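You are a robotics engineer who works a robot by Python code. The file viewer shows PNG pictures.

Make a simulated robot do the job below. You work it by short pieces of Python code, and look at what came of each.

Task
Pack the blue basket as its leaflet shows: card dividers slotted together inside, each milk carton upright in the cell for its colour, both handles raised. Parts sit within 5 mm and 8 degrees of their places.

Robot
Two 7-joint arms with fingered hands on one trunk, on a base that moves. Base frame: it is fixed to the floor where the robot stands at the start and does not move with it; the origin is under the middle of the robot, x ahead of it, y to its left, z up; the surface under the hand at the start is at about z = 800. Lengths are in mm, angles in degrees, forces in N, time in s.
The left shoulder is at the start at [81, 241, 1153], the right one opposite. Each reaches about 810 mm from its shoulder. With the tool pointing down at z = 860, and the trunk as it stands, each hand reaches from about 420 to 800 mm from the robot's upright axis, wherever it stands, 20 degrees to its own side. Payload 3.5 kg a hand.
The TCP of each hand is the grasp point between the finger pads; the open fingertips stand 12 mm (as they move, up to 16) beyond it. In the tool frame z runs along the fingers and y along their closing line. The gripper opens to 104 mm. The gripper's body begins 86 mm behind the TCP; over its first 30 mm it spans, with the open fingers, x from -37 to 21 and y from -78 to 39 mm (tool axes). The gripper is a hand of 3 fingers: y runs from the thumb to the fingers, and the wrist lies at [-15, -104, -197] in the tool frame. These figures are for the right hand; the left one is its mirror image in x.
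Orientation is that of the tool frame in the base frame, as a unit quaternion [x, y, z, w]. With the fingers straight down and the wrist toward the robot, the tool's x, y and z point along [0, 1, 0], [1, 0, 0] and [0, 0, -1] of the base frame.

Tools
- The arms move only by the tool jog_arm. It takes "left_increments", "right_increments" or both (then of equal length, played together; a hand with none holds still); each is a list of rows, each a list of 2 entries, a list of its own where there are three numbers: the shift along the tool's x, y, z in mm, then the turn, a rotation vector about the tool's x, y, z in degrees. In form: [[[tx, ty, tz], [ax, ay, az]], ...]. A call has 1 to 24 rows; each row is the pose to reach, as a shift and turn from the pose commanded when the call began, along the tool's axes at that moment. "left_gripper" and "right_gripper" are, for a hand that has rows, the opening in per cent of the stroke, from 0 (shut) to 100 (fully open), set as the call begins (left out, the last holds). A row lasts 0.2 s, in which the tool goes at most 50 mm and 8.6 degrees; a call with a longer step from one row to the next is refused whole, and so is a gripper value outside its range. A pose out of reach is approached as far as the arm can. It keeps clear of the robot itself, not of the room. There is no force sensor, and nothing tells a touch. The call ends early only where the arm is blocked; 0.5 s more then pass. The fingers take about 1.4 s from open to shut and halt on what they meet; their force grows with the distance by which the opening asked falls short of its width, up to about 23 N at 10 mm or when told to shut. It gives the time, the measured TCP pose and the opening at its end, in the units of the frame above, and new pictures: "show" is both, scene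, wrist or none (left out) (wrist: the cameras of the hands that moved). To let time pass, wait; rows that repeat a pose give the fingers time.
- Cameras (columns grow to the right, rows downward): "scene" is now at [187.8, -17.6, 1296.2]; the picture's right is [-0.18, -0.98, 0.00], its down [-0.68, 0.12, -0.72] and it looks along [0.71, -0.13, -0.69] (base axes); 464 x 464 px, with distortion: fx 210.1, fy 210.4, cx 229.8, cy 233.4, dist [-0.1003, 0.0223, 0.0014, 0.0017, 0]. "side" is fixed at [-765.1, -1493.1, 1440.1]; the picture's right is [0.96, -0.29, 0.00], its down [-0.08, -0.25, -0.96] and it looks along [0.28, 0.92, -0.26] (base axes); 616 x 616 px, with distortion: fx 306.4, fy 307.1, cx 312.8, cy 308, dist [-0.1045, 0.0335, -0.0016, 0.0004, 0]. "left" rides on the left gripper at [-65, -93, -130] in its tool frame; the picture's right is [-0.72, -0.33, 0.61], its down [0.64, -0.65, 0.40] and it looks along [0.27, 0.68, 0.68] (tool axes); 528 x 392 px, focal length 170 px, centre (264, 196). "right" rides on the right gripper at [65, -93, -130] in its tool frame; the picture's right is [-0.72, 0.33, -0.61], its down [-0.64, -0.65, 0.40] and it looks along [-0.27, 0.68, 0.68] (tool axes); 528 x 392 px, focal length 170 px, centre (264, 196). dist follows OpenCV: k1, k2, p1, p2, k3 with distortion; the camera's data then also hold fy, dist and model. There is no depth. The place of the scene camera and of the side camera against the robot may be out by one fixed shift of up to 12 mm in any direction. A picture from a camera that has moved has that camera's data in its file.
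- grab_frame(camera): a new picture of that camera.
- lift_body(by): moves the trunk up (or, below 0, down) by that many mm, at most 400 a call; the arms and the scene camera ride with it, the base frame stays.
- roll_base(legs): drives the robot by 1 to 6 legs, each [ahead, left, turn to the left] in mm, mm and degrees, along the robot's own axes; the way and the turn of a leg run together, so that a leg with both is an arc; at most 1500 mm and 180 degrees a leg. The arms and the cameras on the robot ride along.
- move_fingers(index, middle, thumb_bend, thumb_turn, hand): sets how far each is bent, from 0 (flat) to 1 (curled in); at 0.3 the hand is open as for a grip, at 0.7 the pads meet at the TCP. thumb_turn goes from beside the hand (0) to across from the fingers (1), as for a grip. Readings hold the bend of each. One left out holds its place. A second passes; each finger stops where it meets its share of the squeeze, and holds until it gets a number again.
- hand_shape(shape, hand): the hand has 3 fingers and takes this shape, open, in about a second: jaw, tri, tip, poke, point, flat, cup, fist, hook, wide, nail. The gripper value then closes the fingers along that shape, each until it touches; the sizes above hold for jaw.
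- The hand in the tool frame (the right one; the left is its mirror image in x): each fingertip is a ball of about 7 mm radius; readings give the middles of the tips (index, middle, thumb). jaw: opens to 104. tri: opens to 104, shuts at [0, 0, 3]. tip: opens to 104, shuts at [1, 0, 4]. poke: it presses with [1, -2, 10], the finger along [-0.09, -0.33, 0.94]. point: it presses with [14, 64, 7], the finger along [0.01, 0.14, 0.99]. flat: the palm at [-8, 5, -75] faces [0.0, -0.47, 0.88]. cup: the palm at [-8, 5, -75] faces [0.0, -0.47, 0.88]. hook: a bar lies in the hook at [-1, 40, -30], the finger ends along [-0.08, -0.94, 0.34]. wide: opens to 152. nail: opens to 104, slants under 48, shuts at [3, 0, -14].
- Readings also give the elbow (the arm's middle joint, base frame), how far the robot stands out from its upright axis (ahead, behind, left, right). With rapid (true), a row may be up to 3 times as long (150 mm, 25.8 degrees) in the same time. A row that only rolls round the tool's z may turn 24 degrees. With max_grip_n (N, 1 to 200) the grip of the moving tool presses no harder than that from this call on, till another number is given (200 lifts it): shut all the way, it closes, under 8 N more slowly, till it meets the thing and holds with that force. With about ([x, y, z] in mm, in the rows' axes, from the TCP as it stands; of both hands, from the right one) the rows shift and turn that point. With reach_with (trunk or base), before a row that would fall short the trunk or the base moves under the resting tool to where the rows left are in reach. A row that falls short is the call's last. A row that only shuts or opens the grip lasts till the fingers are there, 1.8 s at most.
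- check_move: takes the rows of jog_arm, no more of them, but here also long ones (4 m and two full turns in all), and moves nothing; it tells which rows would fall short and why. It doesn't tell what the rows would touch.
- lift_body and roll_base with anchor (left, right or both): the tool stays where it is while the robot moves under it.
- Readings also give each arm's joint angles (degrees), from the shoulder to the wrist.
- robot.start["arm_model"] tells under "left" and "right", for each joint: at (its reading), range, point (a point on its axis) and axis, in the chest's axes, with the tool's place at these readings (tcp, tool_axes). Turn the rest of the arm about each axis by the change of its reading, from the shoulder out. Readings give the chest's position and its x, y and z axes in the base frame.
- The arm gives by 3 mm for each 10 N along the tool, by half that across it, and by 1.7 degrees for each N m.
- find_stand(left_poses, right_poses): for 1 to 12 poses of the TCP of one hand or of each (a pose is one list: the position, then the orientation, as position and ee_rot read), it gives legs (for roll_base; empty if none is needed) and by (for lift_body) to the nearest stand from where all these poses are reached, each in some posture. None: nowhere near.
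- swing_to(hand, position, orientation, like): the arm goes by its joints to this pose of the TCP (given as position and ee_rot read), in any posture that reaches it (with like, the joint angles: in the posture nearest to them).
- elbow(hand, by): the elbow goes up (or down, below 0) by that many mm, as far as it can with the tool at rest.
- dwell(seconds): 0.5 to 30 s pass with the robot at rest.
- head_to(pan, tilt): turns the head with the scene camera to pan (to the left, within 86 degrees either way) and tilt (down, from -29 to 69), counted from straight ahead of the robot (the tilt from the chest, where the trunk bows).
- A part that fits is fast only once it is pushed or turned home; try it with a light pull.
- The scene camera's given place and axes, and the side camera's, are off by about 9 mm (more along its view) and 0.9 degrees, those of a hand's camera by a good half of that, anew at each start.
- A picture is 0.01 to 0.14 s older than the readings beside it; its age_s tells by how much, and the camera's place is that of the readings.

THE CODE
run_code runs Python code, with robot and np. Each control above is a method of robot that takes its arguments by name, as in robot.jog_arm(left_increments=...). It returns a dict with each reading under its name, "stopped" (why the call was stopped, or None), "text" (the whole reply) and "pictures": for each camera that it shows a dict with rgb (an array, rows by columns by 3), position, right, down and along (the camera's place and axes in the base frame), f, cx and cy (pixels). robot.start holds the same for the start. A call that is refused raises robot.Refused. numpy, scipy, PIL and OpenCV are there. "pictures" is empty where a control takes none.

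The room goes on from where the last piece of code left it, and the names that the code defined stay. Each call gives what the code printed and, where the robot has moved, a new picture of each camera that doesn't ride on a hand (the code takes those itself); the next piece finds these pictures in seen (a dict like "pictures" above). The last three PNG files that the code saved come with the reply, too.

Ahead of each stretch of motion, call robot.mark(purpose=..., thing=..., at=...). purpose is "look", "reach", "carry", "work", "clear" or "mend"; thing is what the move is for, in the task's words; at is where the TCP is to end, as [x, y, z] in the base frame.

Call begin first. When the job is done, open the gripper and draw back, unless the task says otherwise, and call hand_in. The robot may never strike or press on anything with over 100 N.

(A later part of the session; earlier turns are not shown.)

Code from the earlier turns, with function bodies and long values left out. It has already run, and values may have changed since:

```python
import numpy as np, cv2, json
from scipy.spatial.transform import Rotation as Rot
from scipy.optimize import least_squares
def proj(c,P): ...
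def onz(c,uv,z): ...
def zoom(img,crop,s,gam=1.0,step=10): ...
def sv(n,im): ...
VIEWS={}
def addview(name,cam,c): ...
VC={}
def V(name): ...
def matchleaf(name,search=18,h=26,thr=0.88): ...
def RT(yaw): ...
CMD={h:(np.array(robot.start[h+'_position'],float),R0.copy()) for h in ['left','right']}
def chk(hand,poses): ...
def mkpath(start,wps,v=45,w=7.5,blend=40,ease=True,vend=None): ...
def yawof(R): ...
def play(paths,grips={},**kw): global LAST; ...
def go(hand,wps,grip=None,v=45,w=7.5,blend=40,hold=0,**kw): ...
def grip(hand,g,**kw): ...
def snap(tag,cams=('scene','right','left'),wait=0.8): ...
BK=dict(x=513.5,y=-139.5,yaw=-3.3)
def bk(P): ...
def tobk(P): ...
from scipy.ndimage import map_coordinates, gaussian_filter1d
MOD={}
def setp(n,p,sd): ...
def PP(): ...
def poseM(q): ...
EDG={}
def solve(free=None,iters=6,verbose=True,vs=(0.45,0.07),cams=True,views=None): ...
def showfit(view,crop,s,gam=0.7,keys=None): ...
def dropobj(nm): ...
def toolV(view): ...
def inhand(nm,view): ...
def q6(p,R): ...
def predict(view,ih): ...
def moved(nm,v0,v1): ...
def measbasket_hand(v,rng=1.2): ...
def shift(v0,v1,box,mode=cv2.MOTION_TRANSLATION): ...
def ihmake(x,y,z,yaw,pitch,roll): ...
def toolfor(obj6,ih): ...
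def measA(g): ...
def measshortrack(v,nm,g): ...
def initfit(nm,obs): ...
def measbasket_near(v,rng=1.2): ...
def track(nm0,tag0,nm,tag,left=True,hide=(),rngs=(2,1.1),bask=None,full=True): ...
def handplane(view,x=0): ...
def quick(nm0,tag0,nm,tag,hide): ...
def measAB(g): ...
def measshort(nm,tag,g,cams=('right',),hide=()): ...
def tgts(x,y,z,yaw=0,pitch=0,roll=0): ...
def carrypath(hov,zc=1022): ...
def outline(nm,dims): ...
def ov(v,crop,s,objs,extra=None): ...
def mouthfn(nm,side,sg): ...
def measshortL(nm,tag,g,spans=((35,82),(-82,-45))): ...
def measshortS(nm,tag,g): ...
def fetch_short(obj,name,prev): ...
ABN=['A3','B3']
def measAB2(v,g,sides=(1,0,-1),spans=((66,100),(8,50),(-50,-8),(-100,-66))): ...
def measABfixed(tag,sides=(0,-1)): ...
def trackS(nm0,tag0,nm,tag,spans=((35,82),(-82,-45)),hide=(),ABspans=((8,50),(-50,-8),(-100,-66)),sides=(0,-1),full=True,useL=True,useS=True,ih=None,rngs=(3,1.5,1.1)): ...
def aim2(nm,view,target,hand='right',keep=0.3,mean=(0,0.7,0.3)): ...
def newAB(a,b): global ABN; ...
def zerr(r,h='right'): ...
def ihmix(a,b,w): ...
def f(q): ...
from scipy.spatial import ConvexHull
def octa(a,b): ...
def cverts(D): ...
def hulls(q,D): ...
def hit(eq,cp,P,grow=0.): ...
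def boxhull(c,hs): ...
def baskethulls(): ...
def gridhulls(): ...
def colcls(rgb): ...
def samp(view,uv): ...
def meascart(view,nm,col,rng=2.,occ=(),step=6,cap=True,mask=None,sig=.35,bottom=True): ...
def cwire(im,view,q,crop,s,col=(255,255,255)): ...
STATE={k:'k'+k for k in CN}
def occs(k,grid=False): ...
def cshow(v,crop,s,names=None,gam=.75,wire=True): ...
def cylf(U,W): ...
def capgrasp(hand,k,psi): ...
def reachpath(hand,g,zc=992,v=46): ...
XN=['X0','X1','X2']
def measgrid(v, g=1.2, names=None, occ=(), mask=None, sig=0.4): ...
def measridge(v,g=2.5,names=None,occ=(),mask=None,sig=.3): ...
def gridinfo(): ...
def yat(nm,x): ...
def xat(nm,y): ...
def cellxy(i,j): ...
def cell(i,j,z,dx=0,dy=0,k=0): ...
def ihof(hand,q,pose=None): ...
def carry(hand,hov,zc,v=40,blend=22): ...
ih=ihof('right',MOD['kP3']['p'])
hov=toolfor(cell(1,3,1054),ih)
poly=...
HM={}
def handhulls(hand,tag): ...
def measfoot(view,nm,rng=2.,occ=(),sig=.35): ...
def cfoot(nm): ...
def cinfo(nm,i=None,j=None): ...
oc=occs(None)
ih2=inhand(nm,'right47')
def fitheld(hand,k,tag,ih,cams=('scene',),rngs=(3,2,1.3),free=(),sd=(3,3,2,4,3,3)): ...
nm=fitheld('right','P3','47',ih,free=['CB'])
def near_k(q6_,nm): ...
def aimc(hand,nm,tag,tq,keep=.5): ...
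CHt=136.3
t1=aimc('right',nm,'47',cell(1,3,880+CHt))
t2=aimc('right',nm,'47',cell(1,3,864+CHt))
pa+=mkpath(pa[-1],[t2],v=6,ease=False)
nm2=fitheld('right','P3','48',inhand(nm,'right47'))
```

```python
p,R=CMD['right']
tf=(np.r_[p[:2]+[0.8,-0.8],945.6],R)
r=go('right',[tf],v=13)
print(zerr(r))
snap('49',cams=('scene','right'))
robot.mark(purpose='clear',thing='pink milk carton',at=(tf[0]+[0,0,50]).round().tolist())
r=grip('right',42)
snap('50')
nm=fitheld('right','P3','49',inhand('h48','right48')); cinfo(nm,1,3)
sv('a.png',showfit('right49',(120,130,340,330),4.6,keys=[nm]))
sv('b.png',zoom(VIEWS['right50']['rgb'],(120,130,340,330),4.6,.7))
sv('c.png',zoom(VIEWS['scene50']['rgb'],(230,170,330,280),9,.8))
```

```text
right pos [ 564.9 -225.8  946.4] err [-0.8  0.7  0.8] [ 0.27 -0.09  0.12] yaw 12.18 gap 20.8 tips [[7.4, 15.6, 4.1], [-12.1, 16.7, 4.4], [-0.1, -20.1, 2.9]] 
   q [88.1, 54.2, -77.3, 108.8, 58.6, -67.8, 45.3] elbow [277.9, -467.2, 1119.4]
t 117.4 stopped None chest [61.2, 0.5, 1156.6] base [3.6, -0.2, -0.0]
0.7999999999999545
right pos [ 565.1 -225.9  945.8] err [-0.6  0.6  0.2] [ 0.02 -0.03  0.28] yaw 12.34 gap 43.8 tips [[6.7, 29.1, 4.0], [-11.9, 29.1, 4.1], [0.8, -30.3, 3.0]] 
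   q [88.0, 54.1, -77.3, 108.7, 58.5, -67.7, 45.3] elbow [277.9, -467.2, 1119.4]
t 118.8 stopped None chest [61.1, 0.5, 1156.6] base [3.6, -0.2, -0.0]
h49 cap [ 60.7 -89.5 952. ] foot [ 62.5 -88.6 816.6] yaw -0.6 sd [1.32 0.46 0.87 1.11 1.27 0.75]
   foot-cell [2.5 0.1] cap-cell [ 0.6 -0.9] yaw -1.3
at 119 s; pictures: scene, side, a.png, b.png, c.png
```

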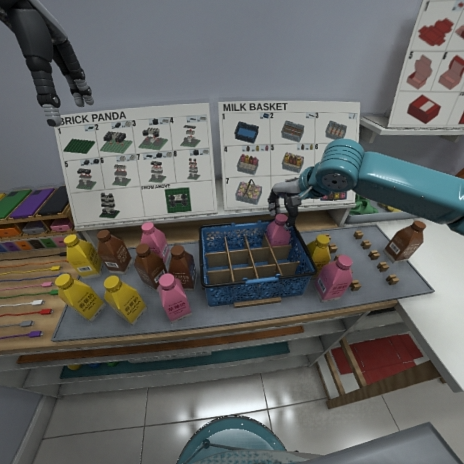

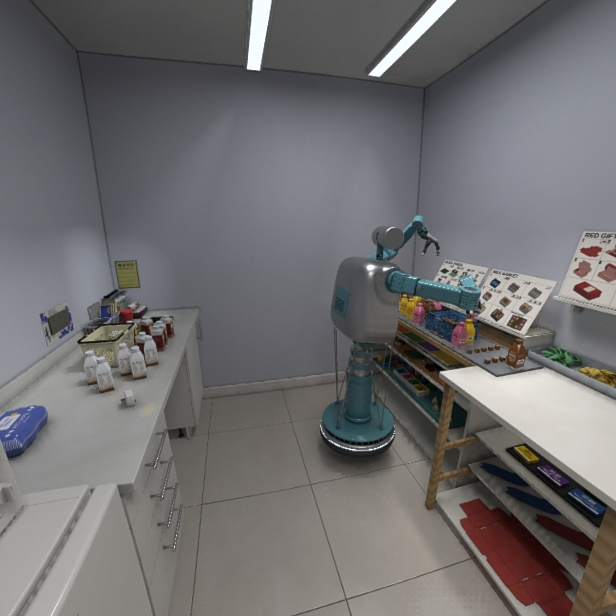

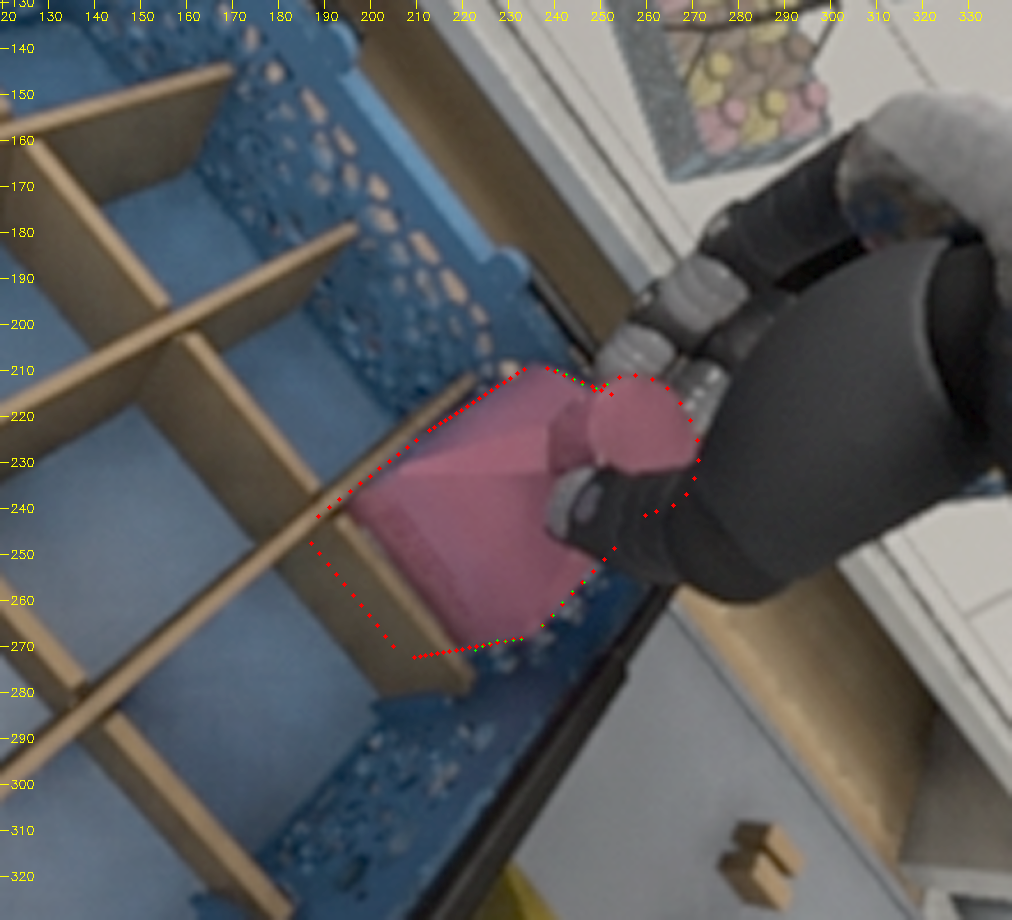

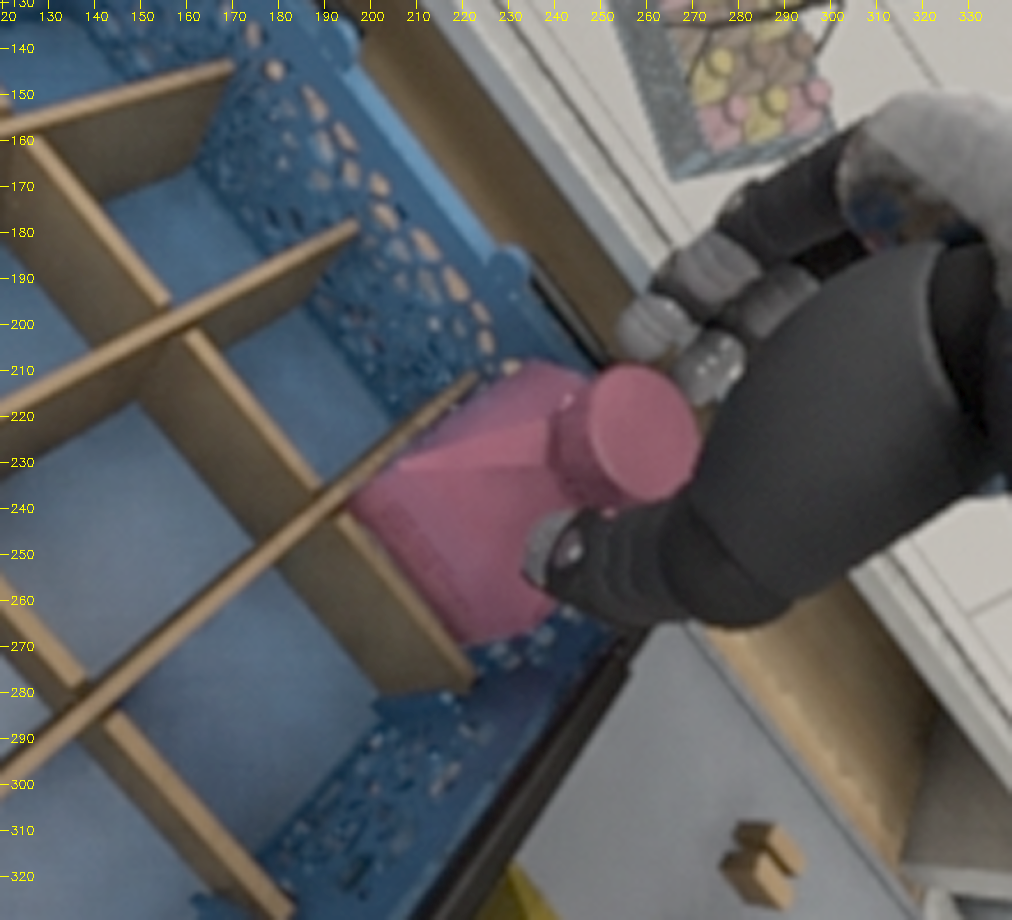

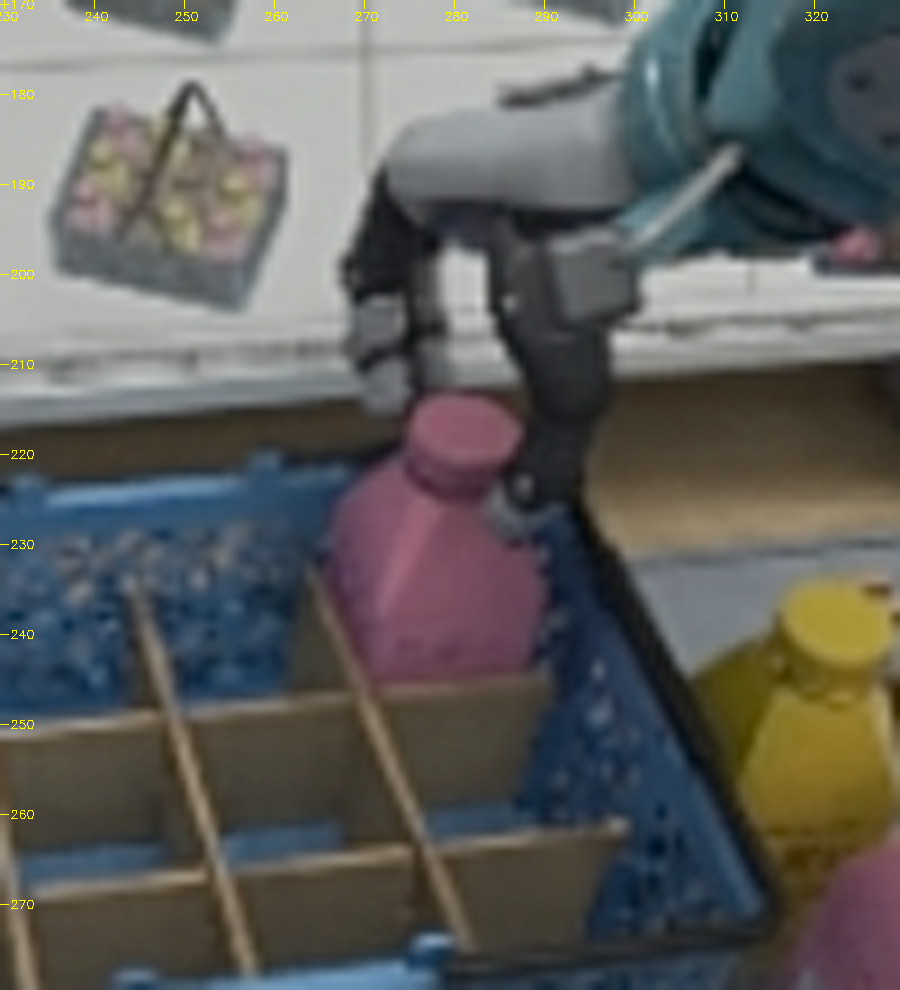

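```python
def fitplaced(hand,k,tag,i,j,cams=('scene',)):
    nm='f'+k; dropobj(nm); q=near_k(cell(i,j,949.2),STATE[k]); setp(nm,q,[3,3,3,3,.3,.3]); STATE[k]=nm
    oc=occs(k,True); hh=handhulls(hand,tag)
    for g_ in (3,2,1.3):
        meascart(hand+tag,nm,k[0],g_,oc,mask=HMo[hand],step=4,bottom=False)
        for cm in cams: meascart(cm+tag,nm,k[0],g_*.7,oc+hh,step=5,bottom=False)
        solve(free=[nm],cams=False,verbose=0,iters=3)
    cinfo(nm,i,j); return nm
polyo=np.array([(232,252),(235,242),(250,239),(264,238),(271,230),(272,220),(265,212),(252,208),(252,198),(262,186),(272,172),(300,158),(310,146),(528,146),(528,392),(400,392),(340,240),(295,262),(283,268),(255,267),(240,262)])
HMo={}
for h_,pl in(('right',polyo),('left',np.c_[528-polyo[:,0],polyo[:,1]])):
    m=np.zeros((392,528),np.uint8); cv2.fillPoly(m,[pl.astype(np.int32)],1); HMo[h_]=m>0
setp('CB',[136.0,25.6],[.3,.3]); CHt=136.0
fitplaced('right','P3','50',1,3)
g=capgrasp('right','B4',-8)
pa=reachpath('right',g,zc=1000)
txt=chk('right',pa[::2]+[g]); print(txt)
if txt.startswith('every row'):
    robot.mark(purpose='reach',thing='brown milk carton',at=g[0].round().tolist())
    play({'right':pa},{'right':45})
    snap('51',cams=('scene','right'))
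    sv('a.png',cshow('right51',(150,150,340,330),5,['kB4']))
```

```text
fP3 cap [ 60.6 -87.1 951.8] foot [ 60.9 -87.1 815.8] yaw -0.8 sd [0.72 0.33 0.7  0.73 0.27 0.23]
   foot-cell [0.8 1.5] cap-cell [0.5 1.6] yaw -1.6
every row is in reach
right fingertips at the last pose, as now bent (base frame): [[506.0, -596.0, 938.0], [504.0, -614.0, 938.0], [447.0, -593.0, 939.0]]
right pos [ 476.3 -598.8  942.3] err [-0.9  0.1  0.8] [0.   0.   0.13] yaw -7.87 gap 45.7 tips [[6.0, 30.9, 3.3], [-11.3, 30.0, 4.3], [-0.5, -31.1, 3.0]] 
   q [79.0, 92.5, -72.8, 86.7, 89.4, -49.6, 2.8] elbow [97.0, -546.3, 1156.1]
t 122.3 stopped None chest [61.3, 0.5, 1156.1] base [3.6, -0.2, -0.0]
at 122 s; pictures: scene, side, a.png
```

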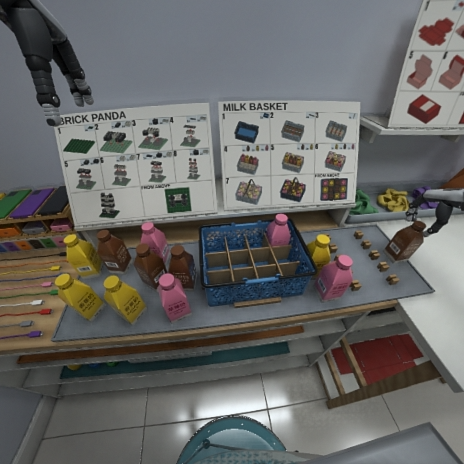

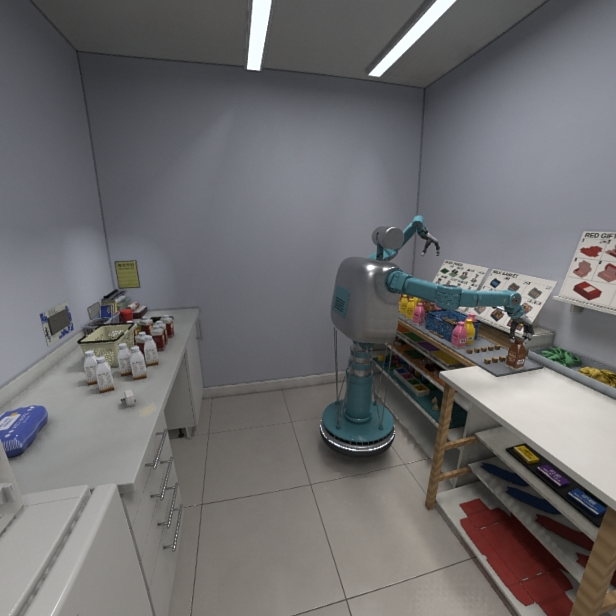

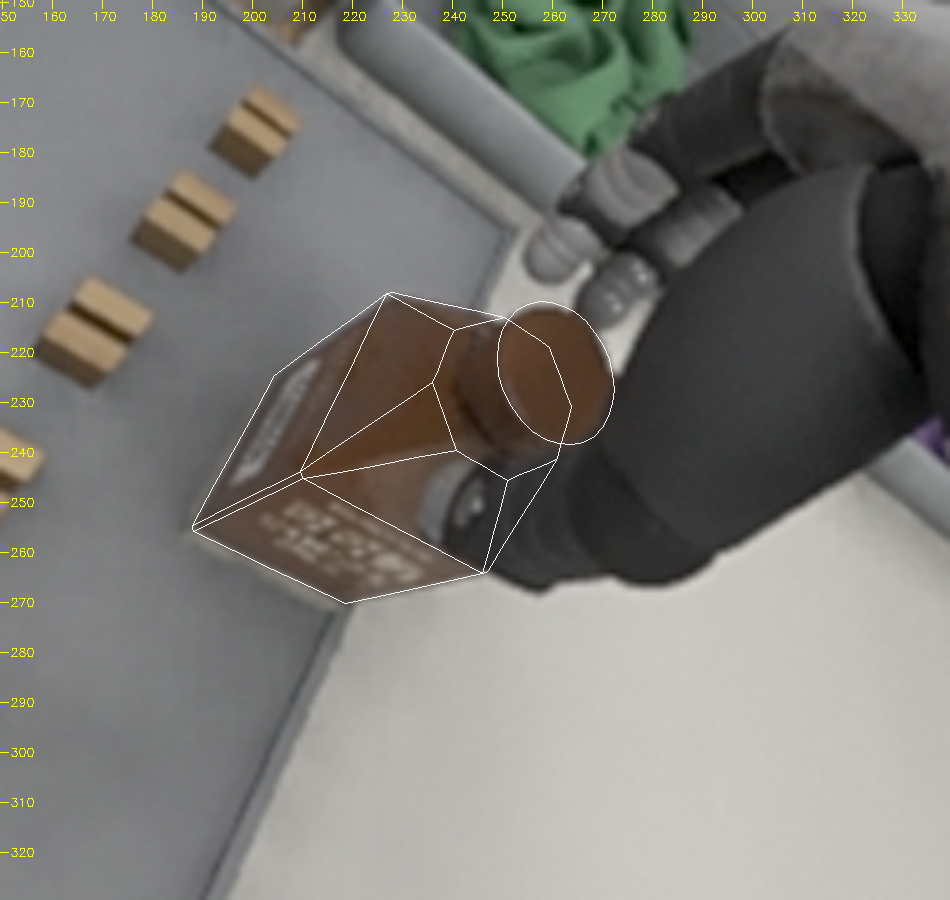

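```python
CHt=138.5
def refit_table(hand,k,tag):
    nm='k'+k; oc=occs(k)
    for g_ in (2.5,1.5):
        meascart(hand+tag,nm,k[0],g_,oc,mask=HMo[hand],step=5); solve(free=[nm],cams=False,verbose=0,iters=3)
    print(nm,MOD[nm]['p'].round(1)); return inhand(nm,hand+tag)
def carry_to(hand,k,i,j,ih,zc,dx,dy,zf=881,rot=0,v=44):
    tq=cell(i,j,zf+CHt,dx,dy); tq[3]+=90*np.round((MOD['k'+k]['p'][3]+rot-tq[3])/90)
    hov=toolfor(tq,ih); p,R=CMD[hand]
    mid=(hov[0]+[0,0,min(48,zc-hov[0][2]-12)],hov[1])
    pa=mkpath((p,R),[(np.r_[p[:2],zc],R),(np.r_[hov[0][:2],zc],hov[1]),mid],v=v,w=7,blend=20)
    return pa+mkpath(pa[-1],[hov],v=16),hov
ih=refit_table('right','B4','51')
grip('right',0)
pa,hov=carry_to('right','B4',1,2,ih,1104,-4,4)
print(hov[0],yawof(hov[1]))
robot.mark(purpose='carry',thing='brown milk carton',at=[round(hov[0][0]+4),round(hov[0][1]-4),947])
play({'right':pa})
snap('52')
nm=fitheld('right','B4','52',ih); cinfo(nm,1,2)
sv('a.png',showfit('right52',(140,150,320,310),5.5,keys=[nm]))
sv('b.png',showfit('scene52',(225,170,305,270),10,keys=[nm]))
sv('c.png',cshow('left52',(440,90,528,200),8,[nm]))
```

```text
kB4 [ 477.6 -601.9  945.7   -1.2   -0.     0. ]
right pos [ 476.5 -598.6  942.3] err [-0.7  0.3  0.8] [0.   0.   0.13] yaw -7.87 gap 24.9 tips [[6.5, 15.8, 3.9], [-10.7, 20.5, 3.6], [0.3, -19.2, 3.5]] 
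   q [79.0, 92.5, -72.8, 86.7, 89.4, -49.5, 2.8] elbow [97.0, -546.3, 1156.1]
t 124.0 stopped None chest [61.4, 0.5, 1156.1] base [3.6, -0.2, -0.0]
[ 563.15792295 -159.8700768  1016.13082276] -8.721131265062875
right pos [ 562.9 -159.2 1015.6] err [-0.3  0.7 -0.5] [-0.   -0.05  0.21] yaw -8.51 gap 0.1 tips [[6.4, 3.8, 3.8], [-12.2, 2.6, 2.2], [-1.5, -0.9, 0.8]] 
   q [92.7, 36.7, -70.0, 107.5, 53.0, -96.3, 70.7] elbow [338.7, -398.4, 1132.1]
t 128.8 stopped None chest [60.9, 0.5, 1157.0] base [3.6, -0.2, -0.0]
h52 cap [  54.7  -24.8 1019.2] foot [ 54.5 -19.9 883.2] yaw 1.6 sd [3.   2.74 2.   2.38 2.97 1.26]
   foot-cell [-5.4  8.7] cap-cell [-5.2  3.7] yaw 0.5
at 129 s; pictures: scene, side, a.png, b.png, c.png
```

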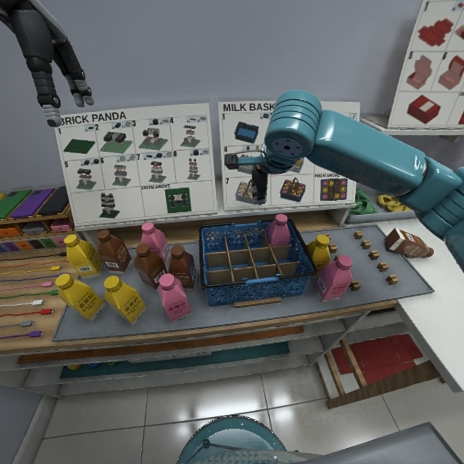

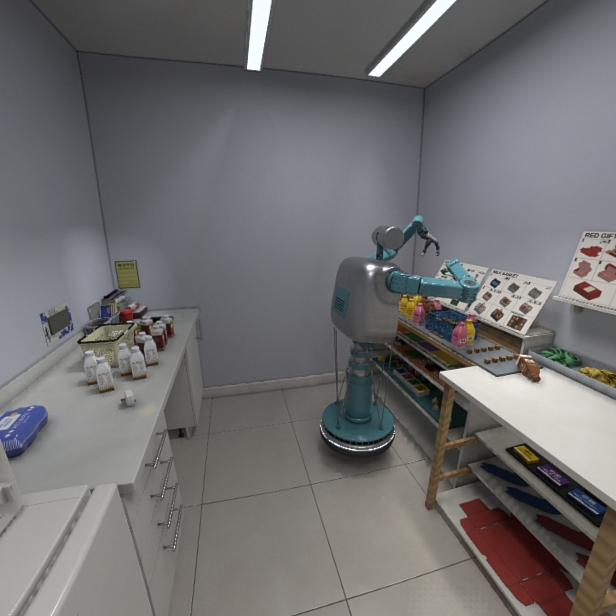

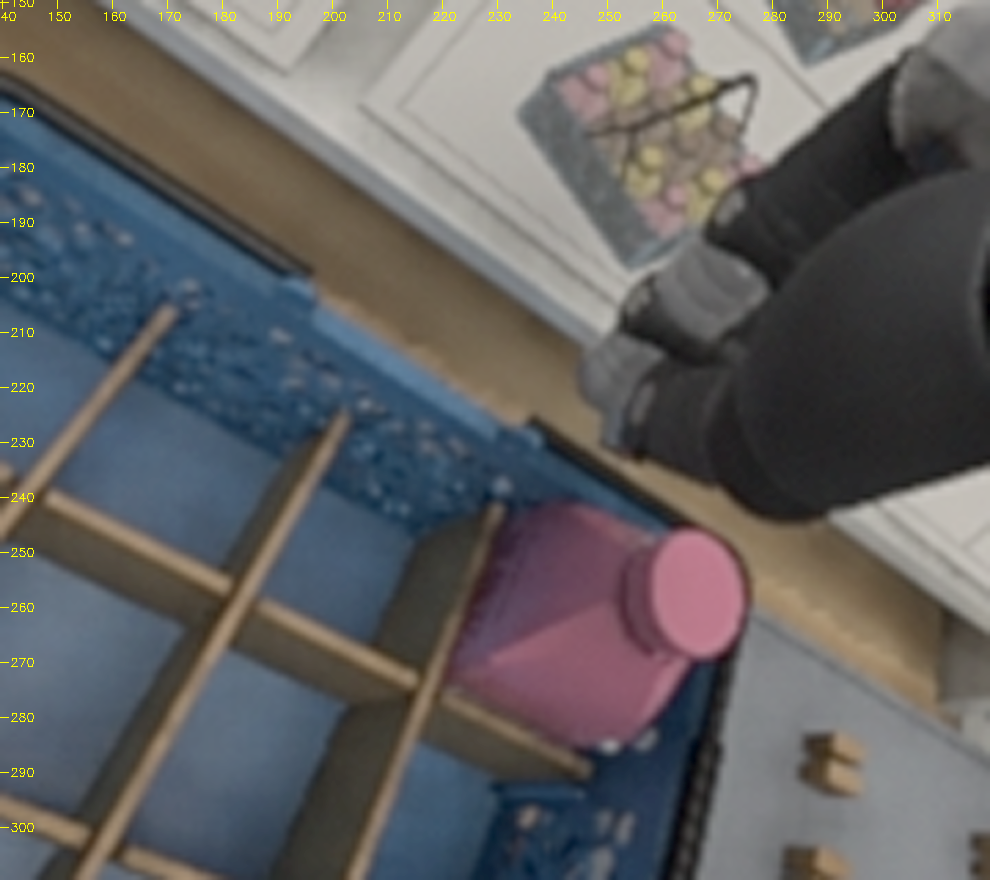

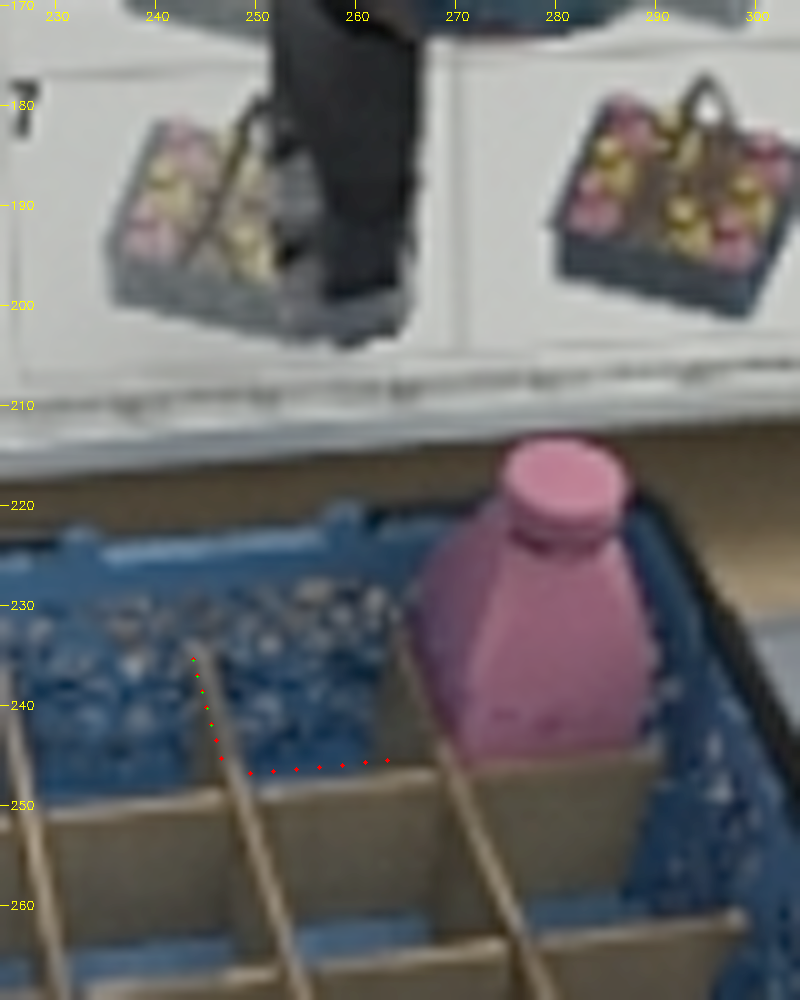

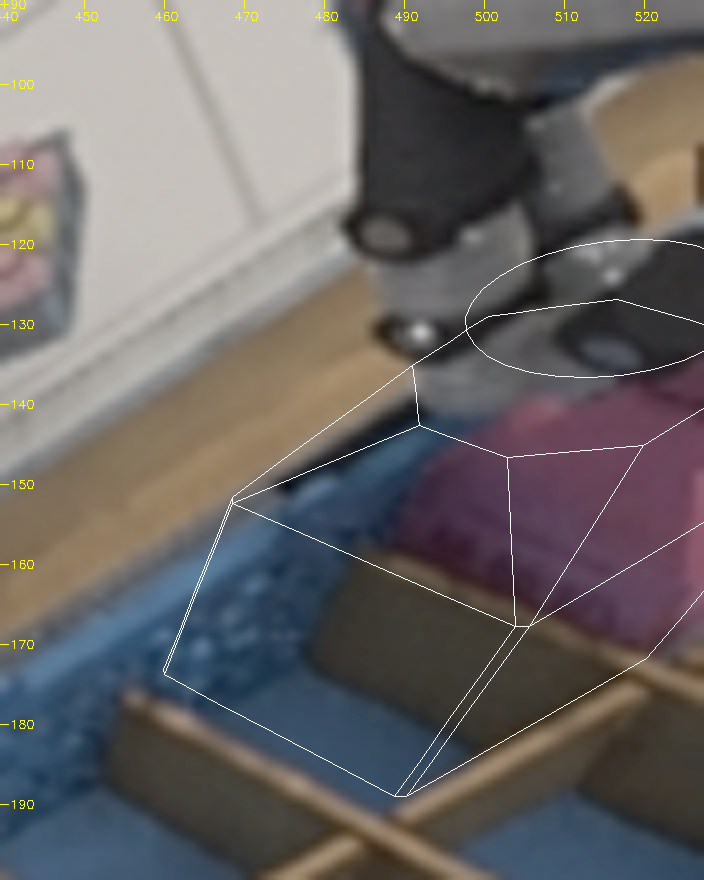

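```python
dropobj('h52'); STATE['B4']=None
addview('side52','side',seen['side'])
sv('a.png',zoom(VIEWS['scene52']['rgb'],(350,200,464,300),9,.8))
sv('b.png',zoom(VIEWS['side52']['rgb'],(460,325,580,405),8,.8))
sv('c.png',zoom(VIEWS['right52']['rgb'],(250,250,528,392),3.6,.8))
print(ih[0])
```

```text
[-3.66247311  2.1335376  -3.37363837]
at 129 s; pictures: a.png, b.png, c.png
```

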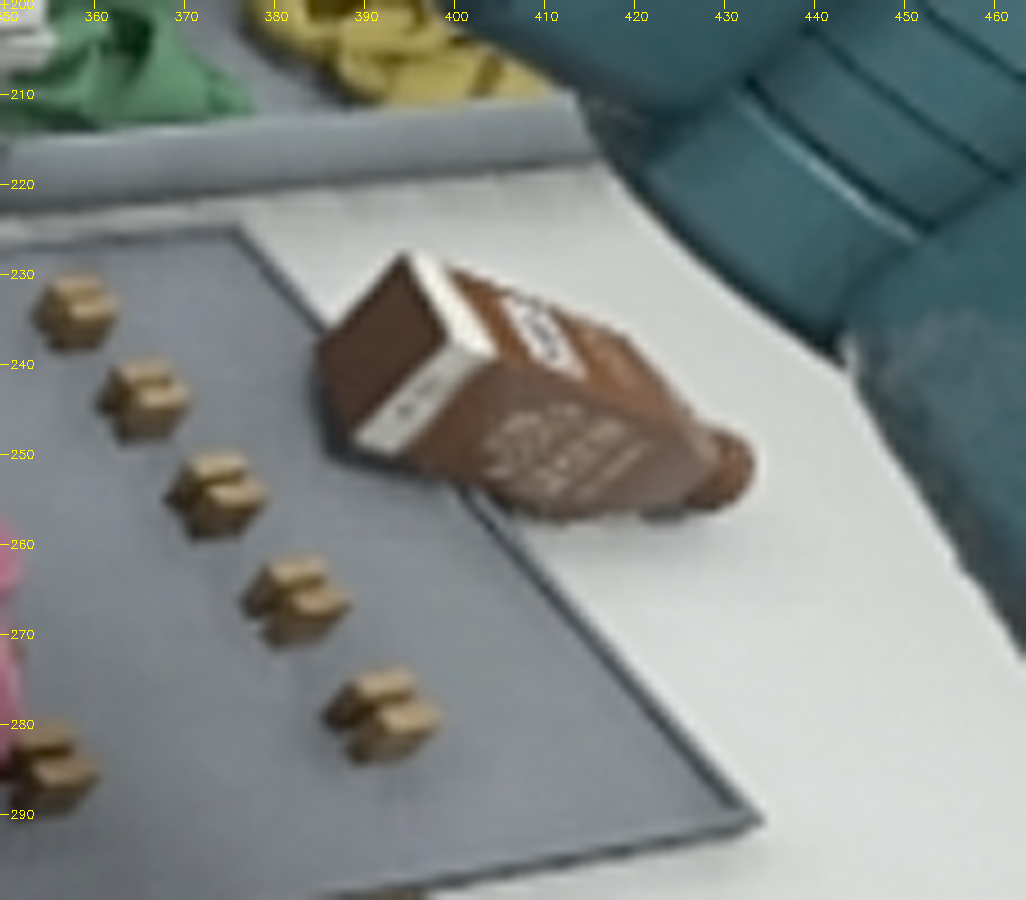

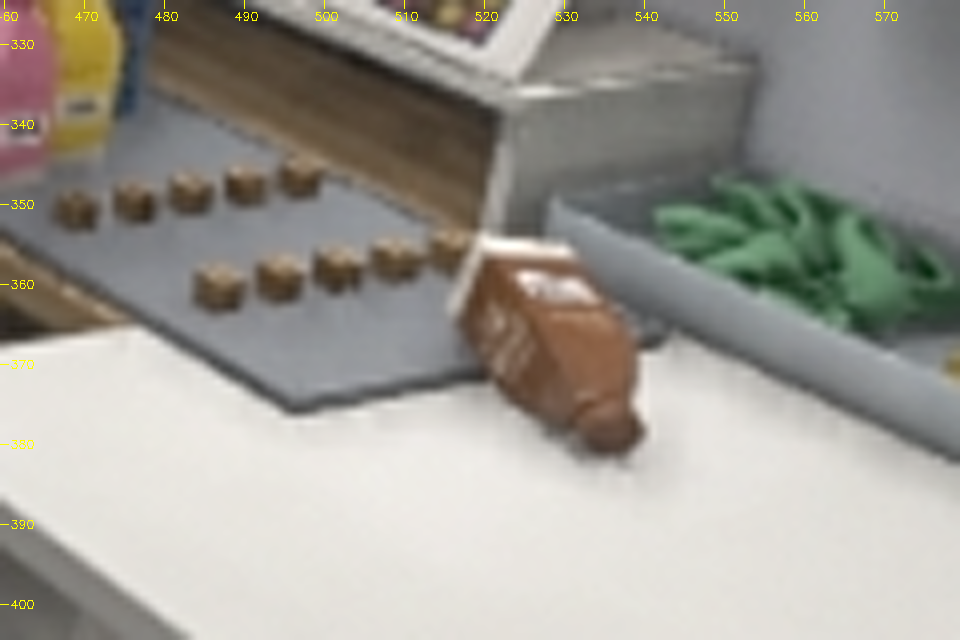

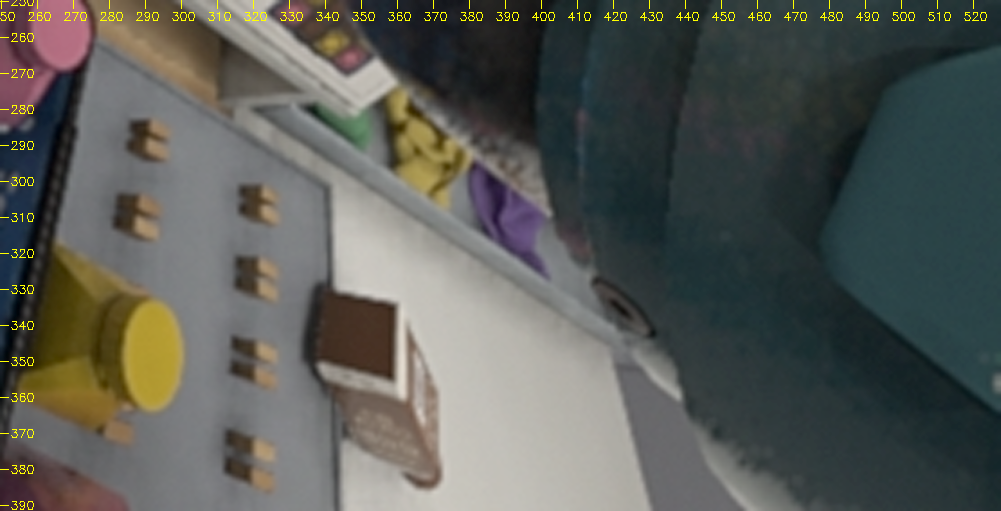

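```python
h=25.3; Z=-137
obs=[('scene52',[h,h,Z],(394.5,227.5)),('scene52',[-h,h,Z],(400.3,238)),('scene52',[-h,-h,Z],(388.7,248.3)),('scene52',[h,-h,Z],(384.3,238)),
('right52',[h,h,Z],(359.7,334)),('right52',[-h,h,Z],(358.5,356.5)),('right52',[-h,-h,Z],(338,351)),('right52',[h,-h,Z],(339.5,329.5)),
('side52',[0,0,0],(535.5,378.3)),('side52',[-h,h,Z],(519.8,354.2)),('side52',[h,h,Z],(530,355)),('side52',[-h,-h,Z],(515.5,363)),('scene52',[0,0,-5],(428.5,251.5))]
def f(q):
    p,R=poseM(q); return np.concatenate([proj(V(v),np.array(P)@R.T+p)-np.array(uv) for v,P,uv in obs])
s=least_squares(f,[460,-740,820,0,0,100]); print(s.x.round(1),f(s.x).round(1))
setp('lB4',s.x,[5,5,5,5,5,5]); 
for g_ in (2,1.3):
    for v in ['scene52','right52','side52']: meascart(v,'lB4','B',g_,(),step=6,bottom=False)
    solve(free=['lB4'],cams=False,verbose=0)
print(MOD['lB4']['p'].round(1),MOD['lB4']['post'].round(1))
p,R=poseM(MOD['lB4']['p']); Vv=cverts(MOD['CD']['p']); Vv[:8,2]=-138; print((Vv@R.T+p).round(0)[::2]); print(R.round(2))
sv('a.png',cshow('scene52',(350,200,464,300),9,['lB4']))
sv('b.png',cshow('side52',(490,340,560,395),12,['lB4']))
sv('c.png',cshow('right52',(300,300,400,392),8,['lB4']))
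for uv in [(434.3,290.8),(375.5,224.8)]: print('mat corner',onz(V('scene52'),uv,808).round(0))
print('tray',onz(V('scene52'),(415,218),800).round(0),onz(V('scene52'),(352,223),800).round(0))
for uv in [(357.5,233),(365.5,242.5),(373.5,253),(382.5,264.5),(392.5,277.5)]: print('rack',onz(V('scene52'),uv,826).round(0))
```

```text
[ 460.  -727.4  819.2  -25.3    4.4  101.7] [ 0.6  0.3  0.3 -0.2  0.5  0.7  0.3  0.8  0.3 -0.5  0.8 -0.3 -0.8 -1.   0.1 -0.2  0.7  0.1 -1.1 -0.4 -0.3 -0.  -0.8 -0.3  0.2  0.3]
[ 462.6 -727.4  815.5  -24.4    2.9  103.8] [1.3 0.8 0.8 1.7 2.2 1.2]
[[ 544. -611.  823.]
 [ 540. -622.  872.]
 [ 495. -601.  873.]
 [ 498. -590.  825.]
 [ 507. -689.  802.]
 [ 504. -701.  851.]
 [ 458. -680.  852.]
 [ 462. -668.  803.]
 [ 486. -716.  813.]
 [ 476. -718.  836.]
 [ 454. -705.  827.]
 [ 465. -704.  804.]]
[[ 0.91 -0.05 -0.41]
 [-0.41 -0.24 -0.88]
 [-0.05  0.97 -0.24]]
mat corner [ 344. -631.  808.]
mat corner [ 622. -644.  808.]
tray [ 635. -852.  800.] [ 655. -568.  800.]
rack [ 581. -528.  826.]
rack [ 536. -528.  826.]
rack [ 492. -525.  826.]
rack [ 447. -523.  826.]
rack [ 401. -521.  826.]
at 129 s; pictures: a.png, b.png, c.png
```

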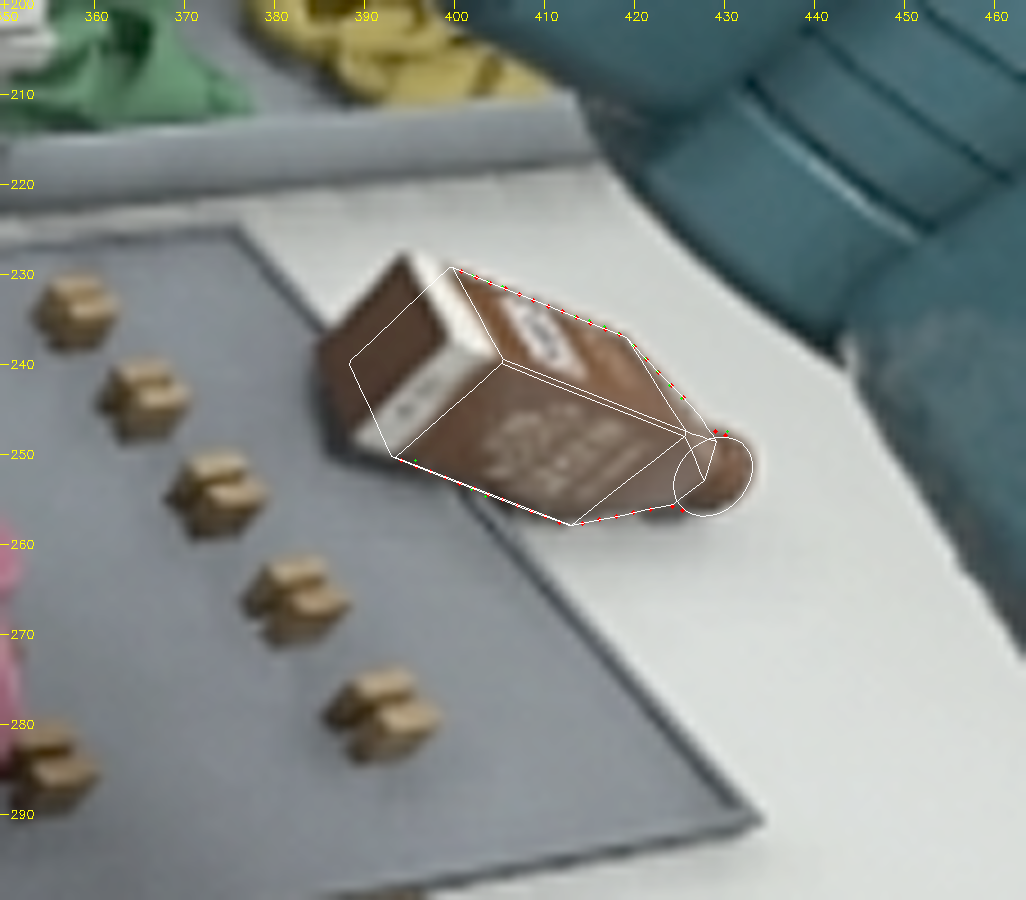

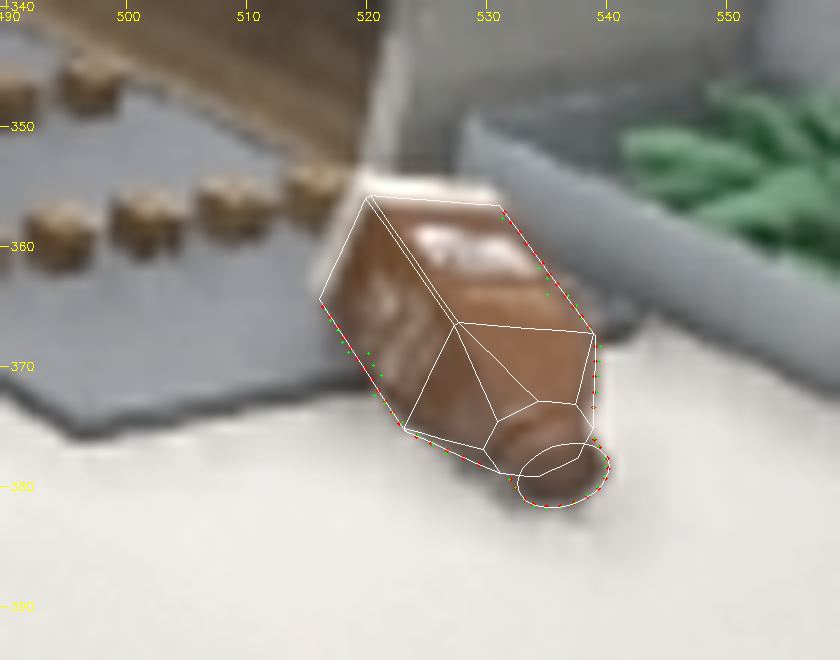

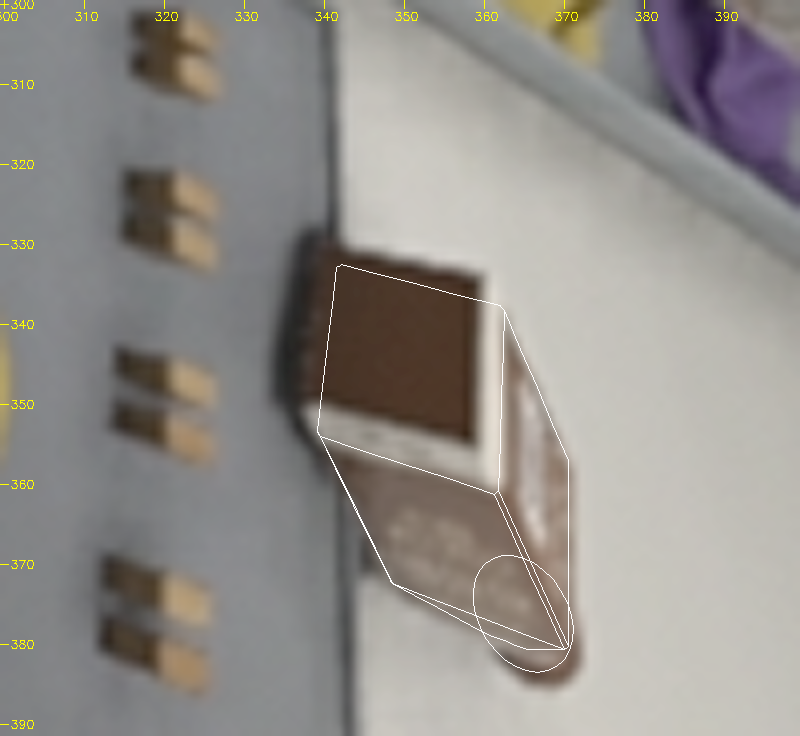

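```python
def bodyih(al,d=64,off=4):
    # carton pose in tool frame for a slanted grip on the body; TCP d below the cap top, off toward the up face
    a=np.radians(al); z=np.array([0,-np.cos(a),-np.sin(a)]); y=np.array([1.,0,0]); M=np.c_[np.cross(y,z),y,z]
    t=np.array([0,0,-d])-z*off
    return -M.T@t,M.T
for al in (15,22,30):
    ihb=bodyih(al); g=toolfor(MOD['lB4']['p'],ihb); pre=(g[0]-g[1][:,2]*70,g[1])
    print(al,g[0].round(),'wrist',(g[0]+g[1]@[-15,-104,-197]).round(),np.linalg.norm(g[0]+g[1]@[-15,-104,-197]-[81,-241,1153]).round())
    p,R=CMD['right']
    pa=mkpath((p,R),[(np.array([520,-480,1020.]),RT(-15)),pre,g],v=120,w=20,ease=False)
    up=toolfor(np.r_[480,-595,990,5,0,0],ihb); dn=toolfor(np.r_[480,-595,946.5,5,0,0],ihb)
    pb=mkpath(g,[(g[0]+[0,0,70],g[1]),up,dn],v=120,w=20,ease=False)
    print(len(pa),len(pb),chk('right',pa+pb))
```

```text
15 [ 488. -673.  834.] wrist [ 357. -732. 1005.] 582.0
6 7 every row is in reach
right fingertips at the last pose, as now bent (base frame): [[483.0, -592.0, 877.0], [483.0, -595.0, 895.0], [478.0, -592.0, 886.0]]
22 [ 488. -673.  834.] wrist [ 348. -750.  990.] 597.0
6 7 right hand would fall short: row 6 (row 6: the arm is stretched; short by 27.0 mm and 2.0 degrees; another posture of the arm reaches the last pose; with reach_with the robot looks for a place from which the rows are in reach)
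right fingertips at the last pose, as now bent (base frame): [[483.0, -592.0, 877.0], [483.0, -597.0, 895.0], [478.0, -592.0, 886.0]]
30 [ 488. -674.  834.] wrist [ 339. -768.  971.] 614.0
6 7 right hand would fall short: row 5, 6, 7 (row 5: the arm is stretched; short by 5.0 mm and 1.0 degrees; another posture of the arm reaches the last pose; with reach_with the robot looks for a place from which the rows are in reach)
right fingertips at the last pose, as now bent (base frame): [[483.0, -591.0, 878.0], [483.0, -598.0, 894.0], [478.0, -593.0, 886.0]]
at 129 s; pictures: scene, side
```

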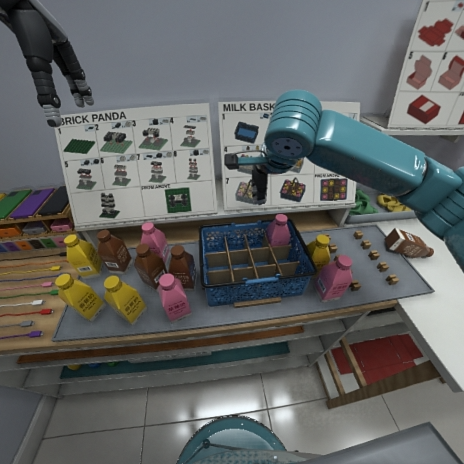

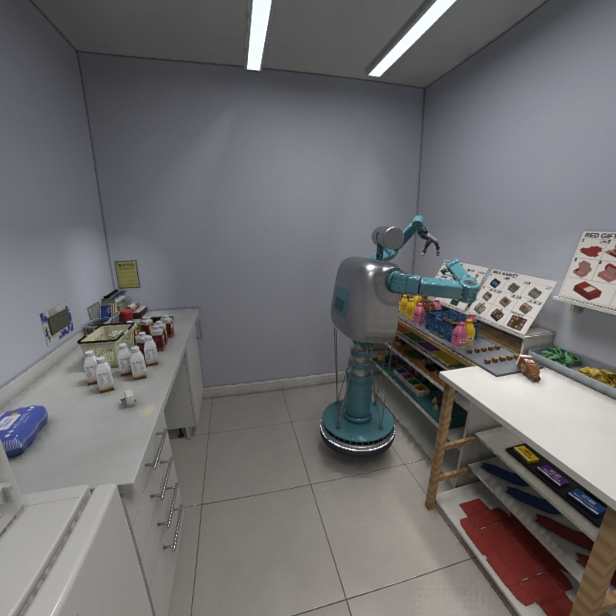

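```python
ihb=bodyih(14); g=toolfor(MOD['lB4']['p'],ihb); pre=(g[0]-g[1][:,2]*55,g[1])
p,R=CMD['right']
pa=mkpath((p,R),[(np.array([505,-520,1005.]),Rot.from_rotvec(.5*Rot.from_matrix(g[1]@R.T).as_rotvec()).as_matrix()@R),(pre[0]+[0,20,30],pre[1]),pre],v=46,w=8,blend=60)
up=toolfor(np.r_[445,-590,985,20,0,0],ihb); dn=toolfor(np.r_[445,-590,946.5,20,0,0],ihb)
pb=mkpath(g,[(g[0]+[0,0,60],g[1]),up,dn],v=120,w=20,ease=False)
txt=chk('right',pa[::2]+[pre,g]+pb); print(txt)
if txt.startswith('every row'):
    robot.mark(purpose='mend',thing='fallen brown milk carton',at=g[0].round().tolist())
    play({'right':pa},{'right':78})
    snap('53',cams=('scene','right'))
    sv('a.png',cshow('right53',(120,130,340,330),4.6,['lB4']))
    sv('b.png',cshow('scene53',(350,200,464,300),9,['lB4']))
```

```text
right hand would fall short: row 8 (row 8: the arm is stretched; short by 4.0 mm and 0.0 degrees; another posture of the arm reaches the last pose; with reach_with the robot looks for a place from which the rows are in reach)
right fingertips at the last pose, as now bent (base frame): [[448.0, -587.0, 877.0], [448.0, -589.0, 895.0], [443.0, -588.0, 886.0]]
at 129 s; pictures: scene, side
```

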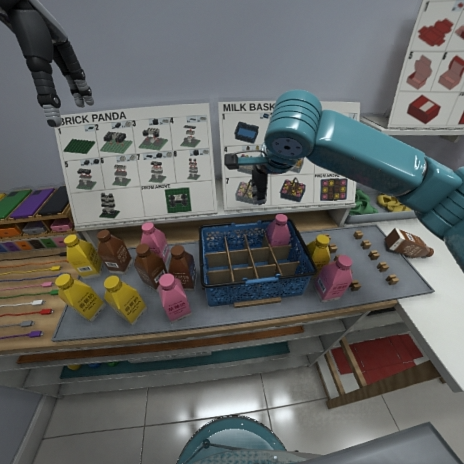

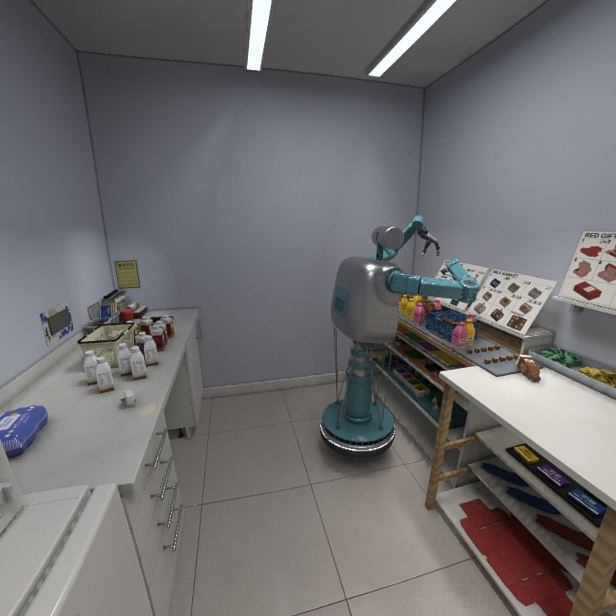

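```python
ihb=bodyih(12); g=toolfor(MOD['lB4']['p'],ihb); pre=(g[0]+[0,2,52],g[1])
pa=mkpath((p,R),[(np.array([505,-520,1005.]),Rot.from_rotvec(.6*Rot.from_matrix(g[1]@R.T).as_rotvec()).as_matrix()@R),(pre[0]+[0,25,35],pre[1]),pre],v=46,w=8,blend=60)
up=toolfor(np.r_[445,-590,985,20,0,0],ihb); dn=toolfor(np.r_[445,-590,946.5,20,0,0],ihb)
pb=mkpath(g,[(g[0]+[0,0,60],g[1]),up,dn],v=120,w=20,ease=False)
txt=chk('right',pa[::2]+[pre,g]+pb); print(txt)
if txt.startswith('every row'):
    robot.mark(purpose='mend',thing='fallen brown milk carton',at=g[0].round().tolist())
    play({'right':pa},{'right':78})
    snap('53',cams=('scene','right'))
    sv('a.png',cshow('right53',(120,130,340,330),4.6,['lB4']))
    sv('b.png',cshow('scene53',(350,200,464,300),9,['lB4']))
```

```text
every row is in reach
right fingertips at the last pose, as now bent (base frame): [[448.0, -587.0, 877.0], [448.0, -589.0, 895.0], [443.0, -587.0, 885.0]]
right pos [ 487.  -670.5  887.6] err [-1.4  0.2  1.3] [0.05 0.16 0.09] yaw -24.26 gap 81.3 tips [[5.9, 47.3, 3.6], [-10.4, 48.3, 4.2], [-1.2, -48.0, 3.1]] 
   q [70.9, 77.8, -72.3, 40.5, 130.8, -53.4, -20.8] elbow [166.8, -529.5, 1118.9]
t 132.2 stopped None chest [61.7, 0.1, 1155.4] base [3.6, -0.2, -0.0]
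at 132 s; pictures: scene, side, a.png, b.png
```

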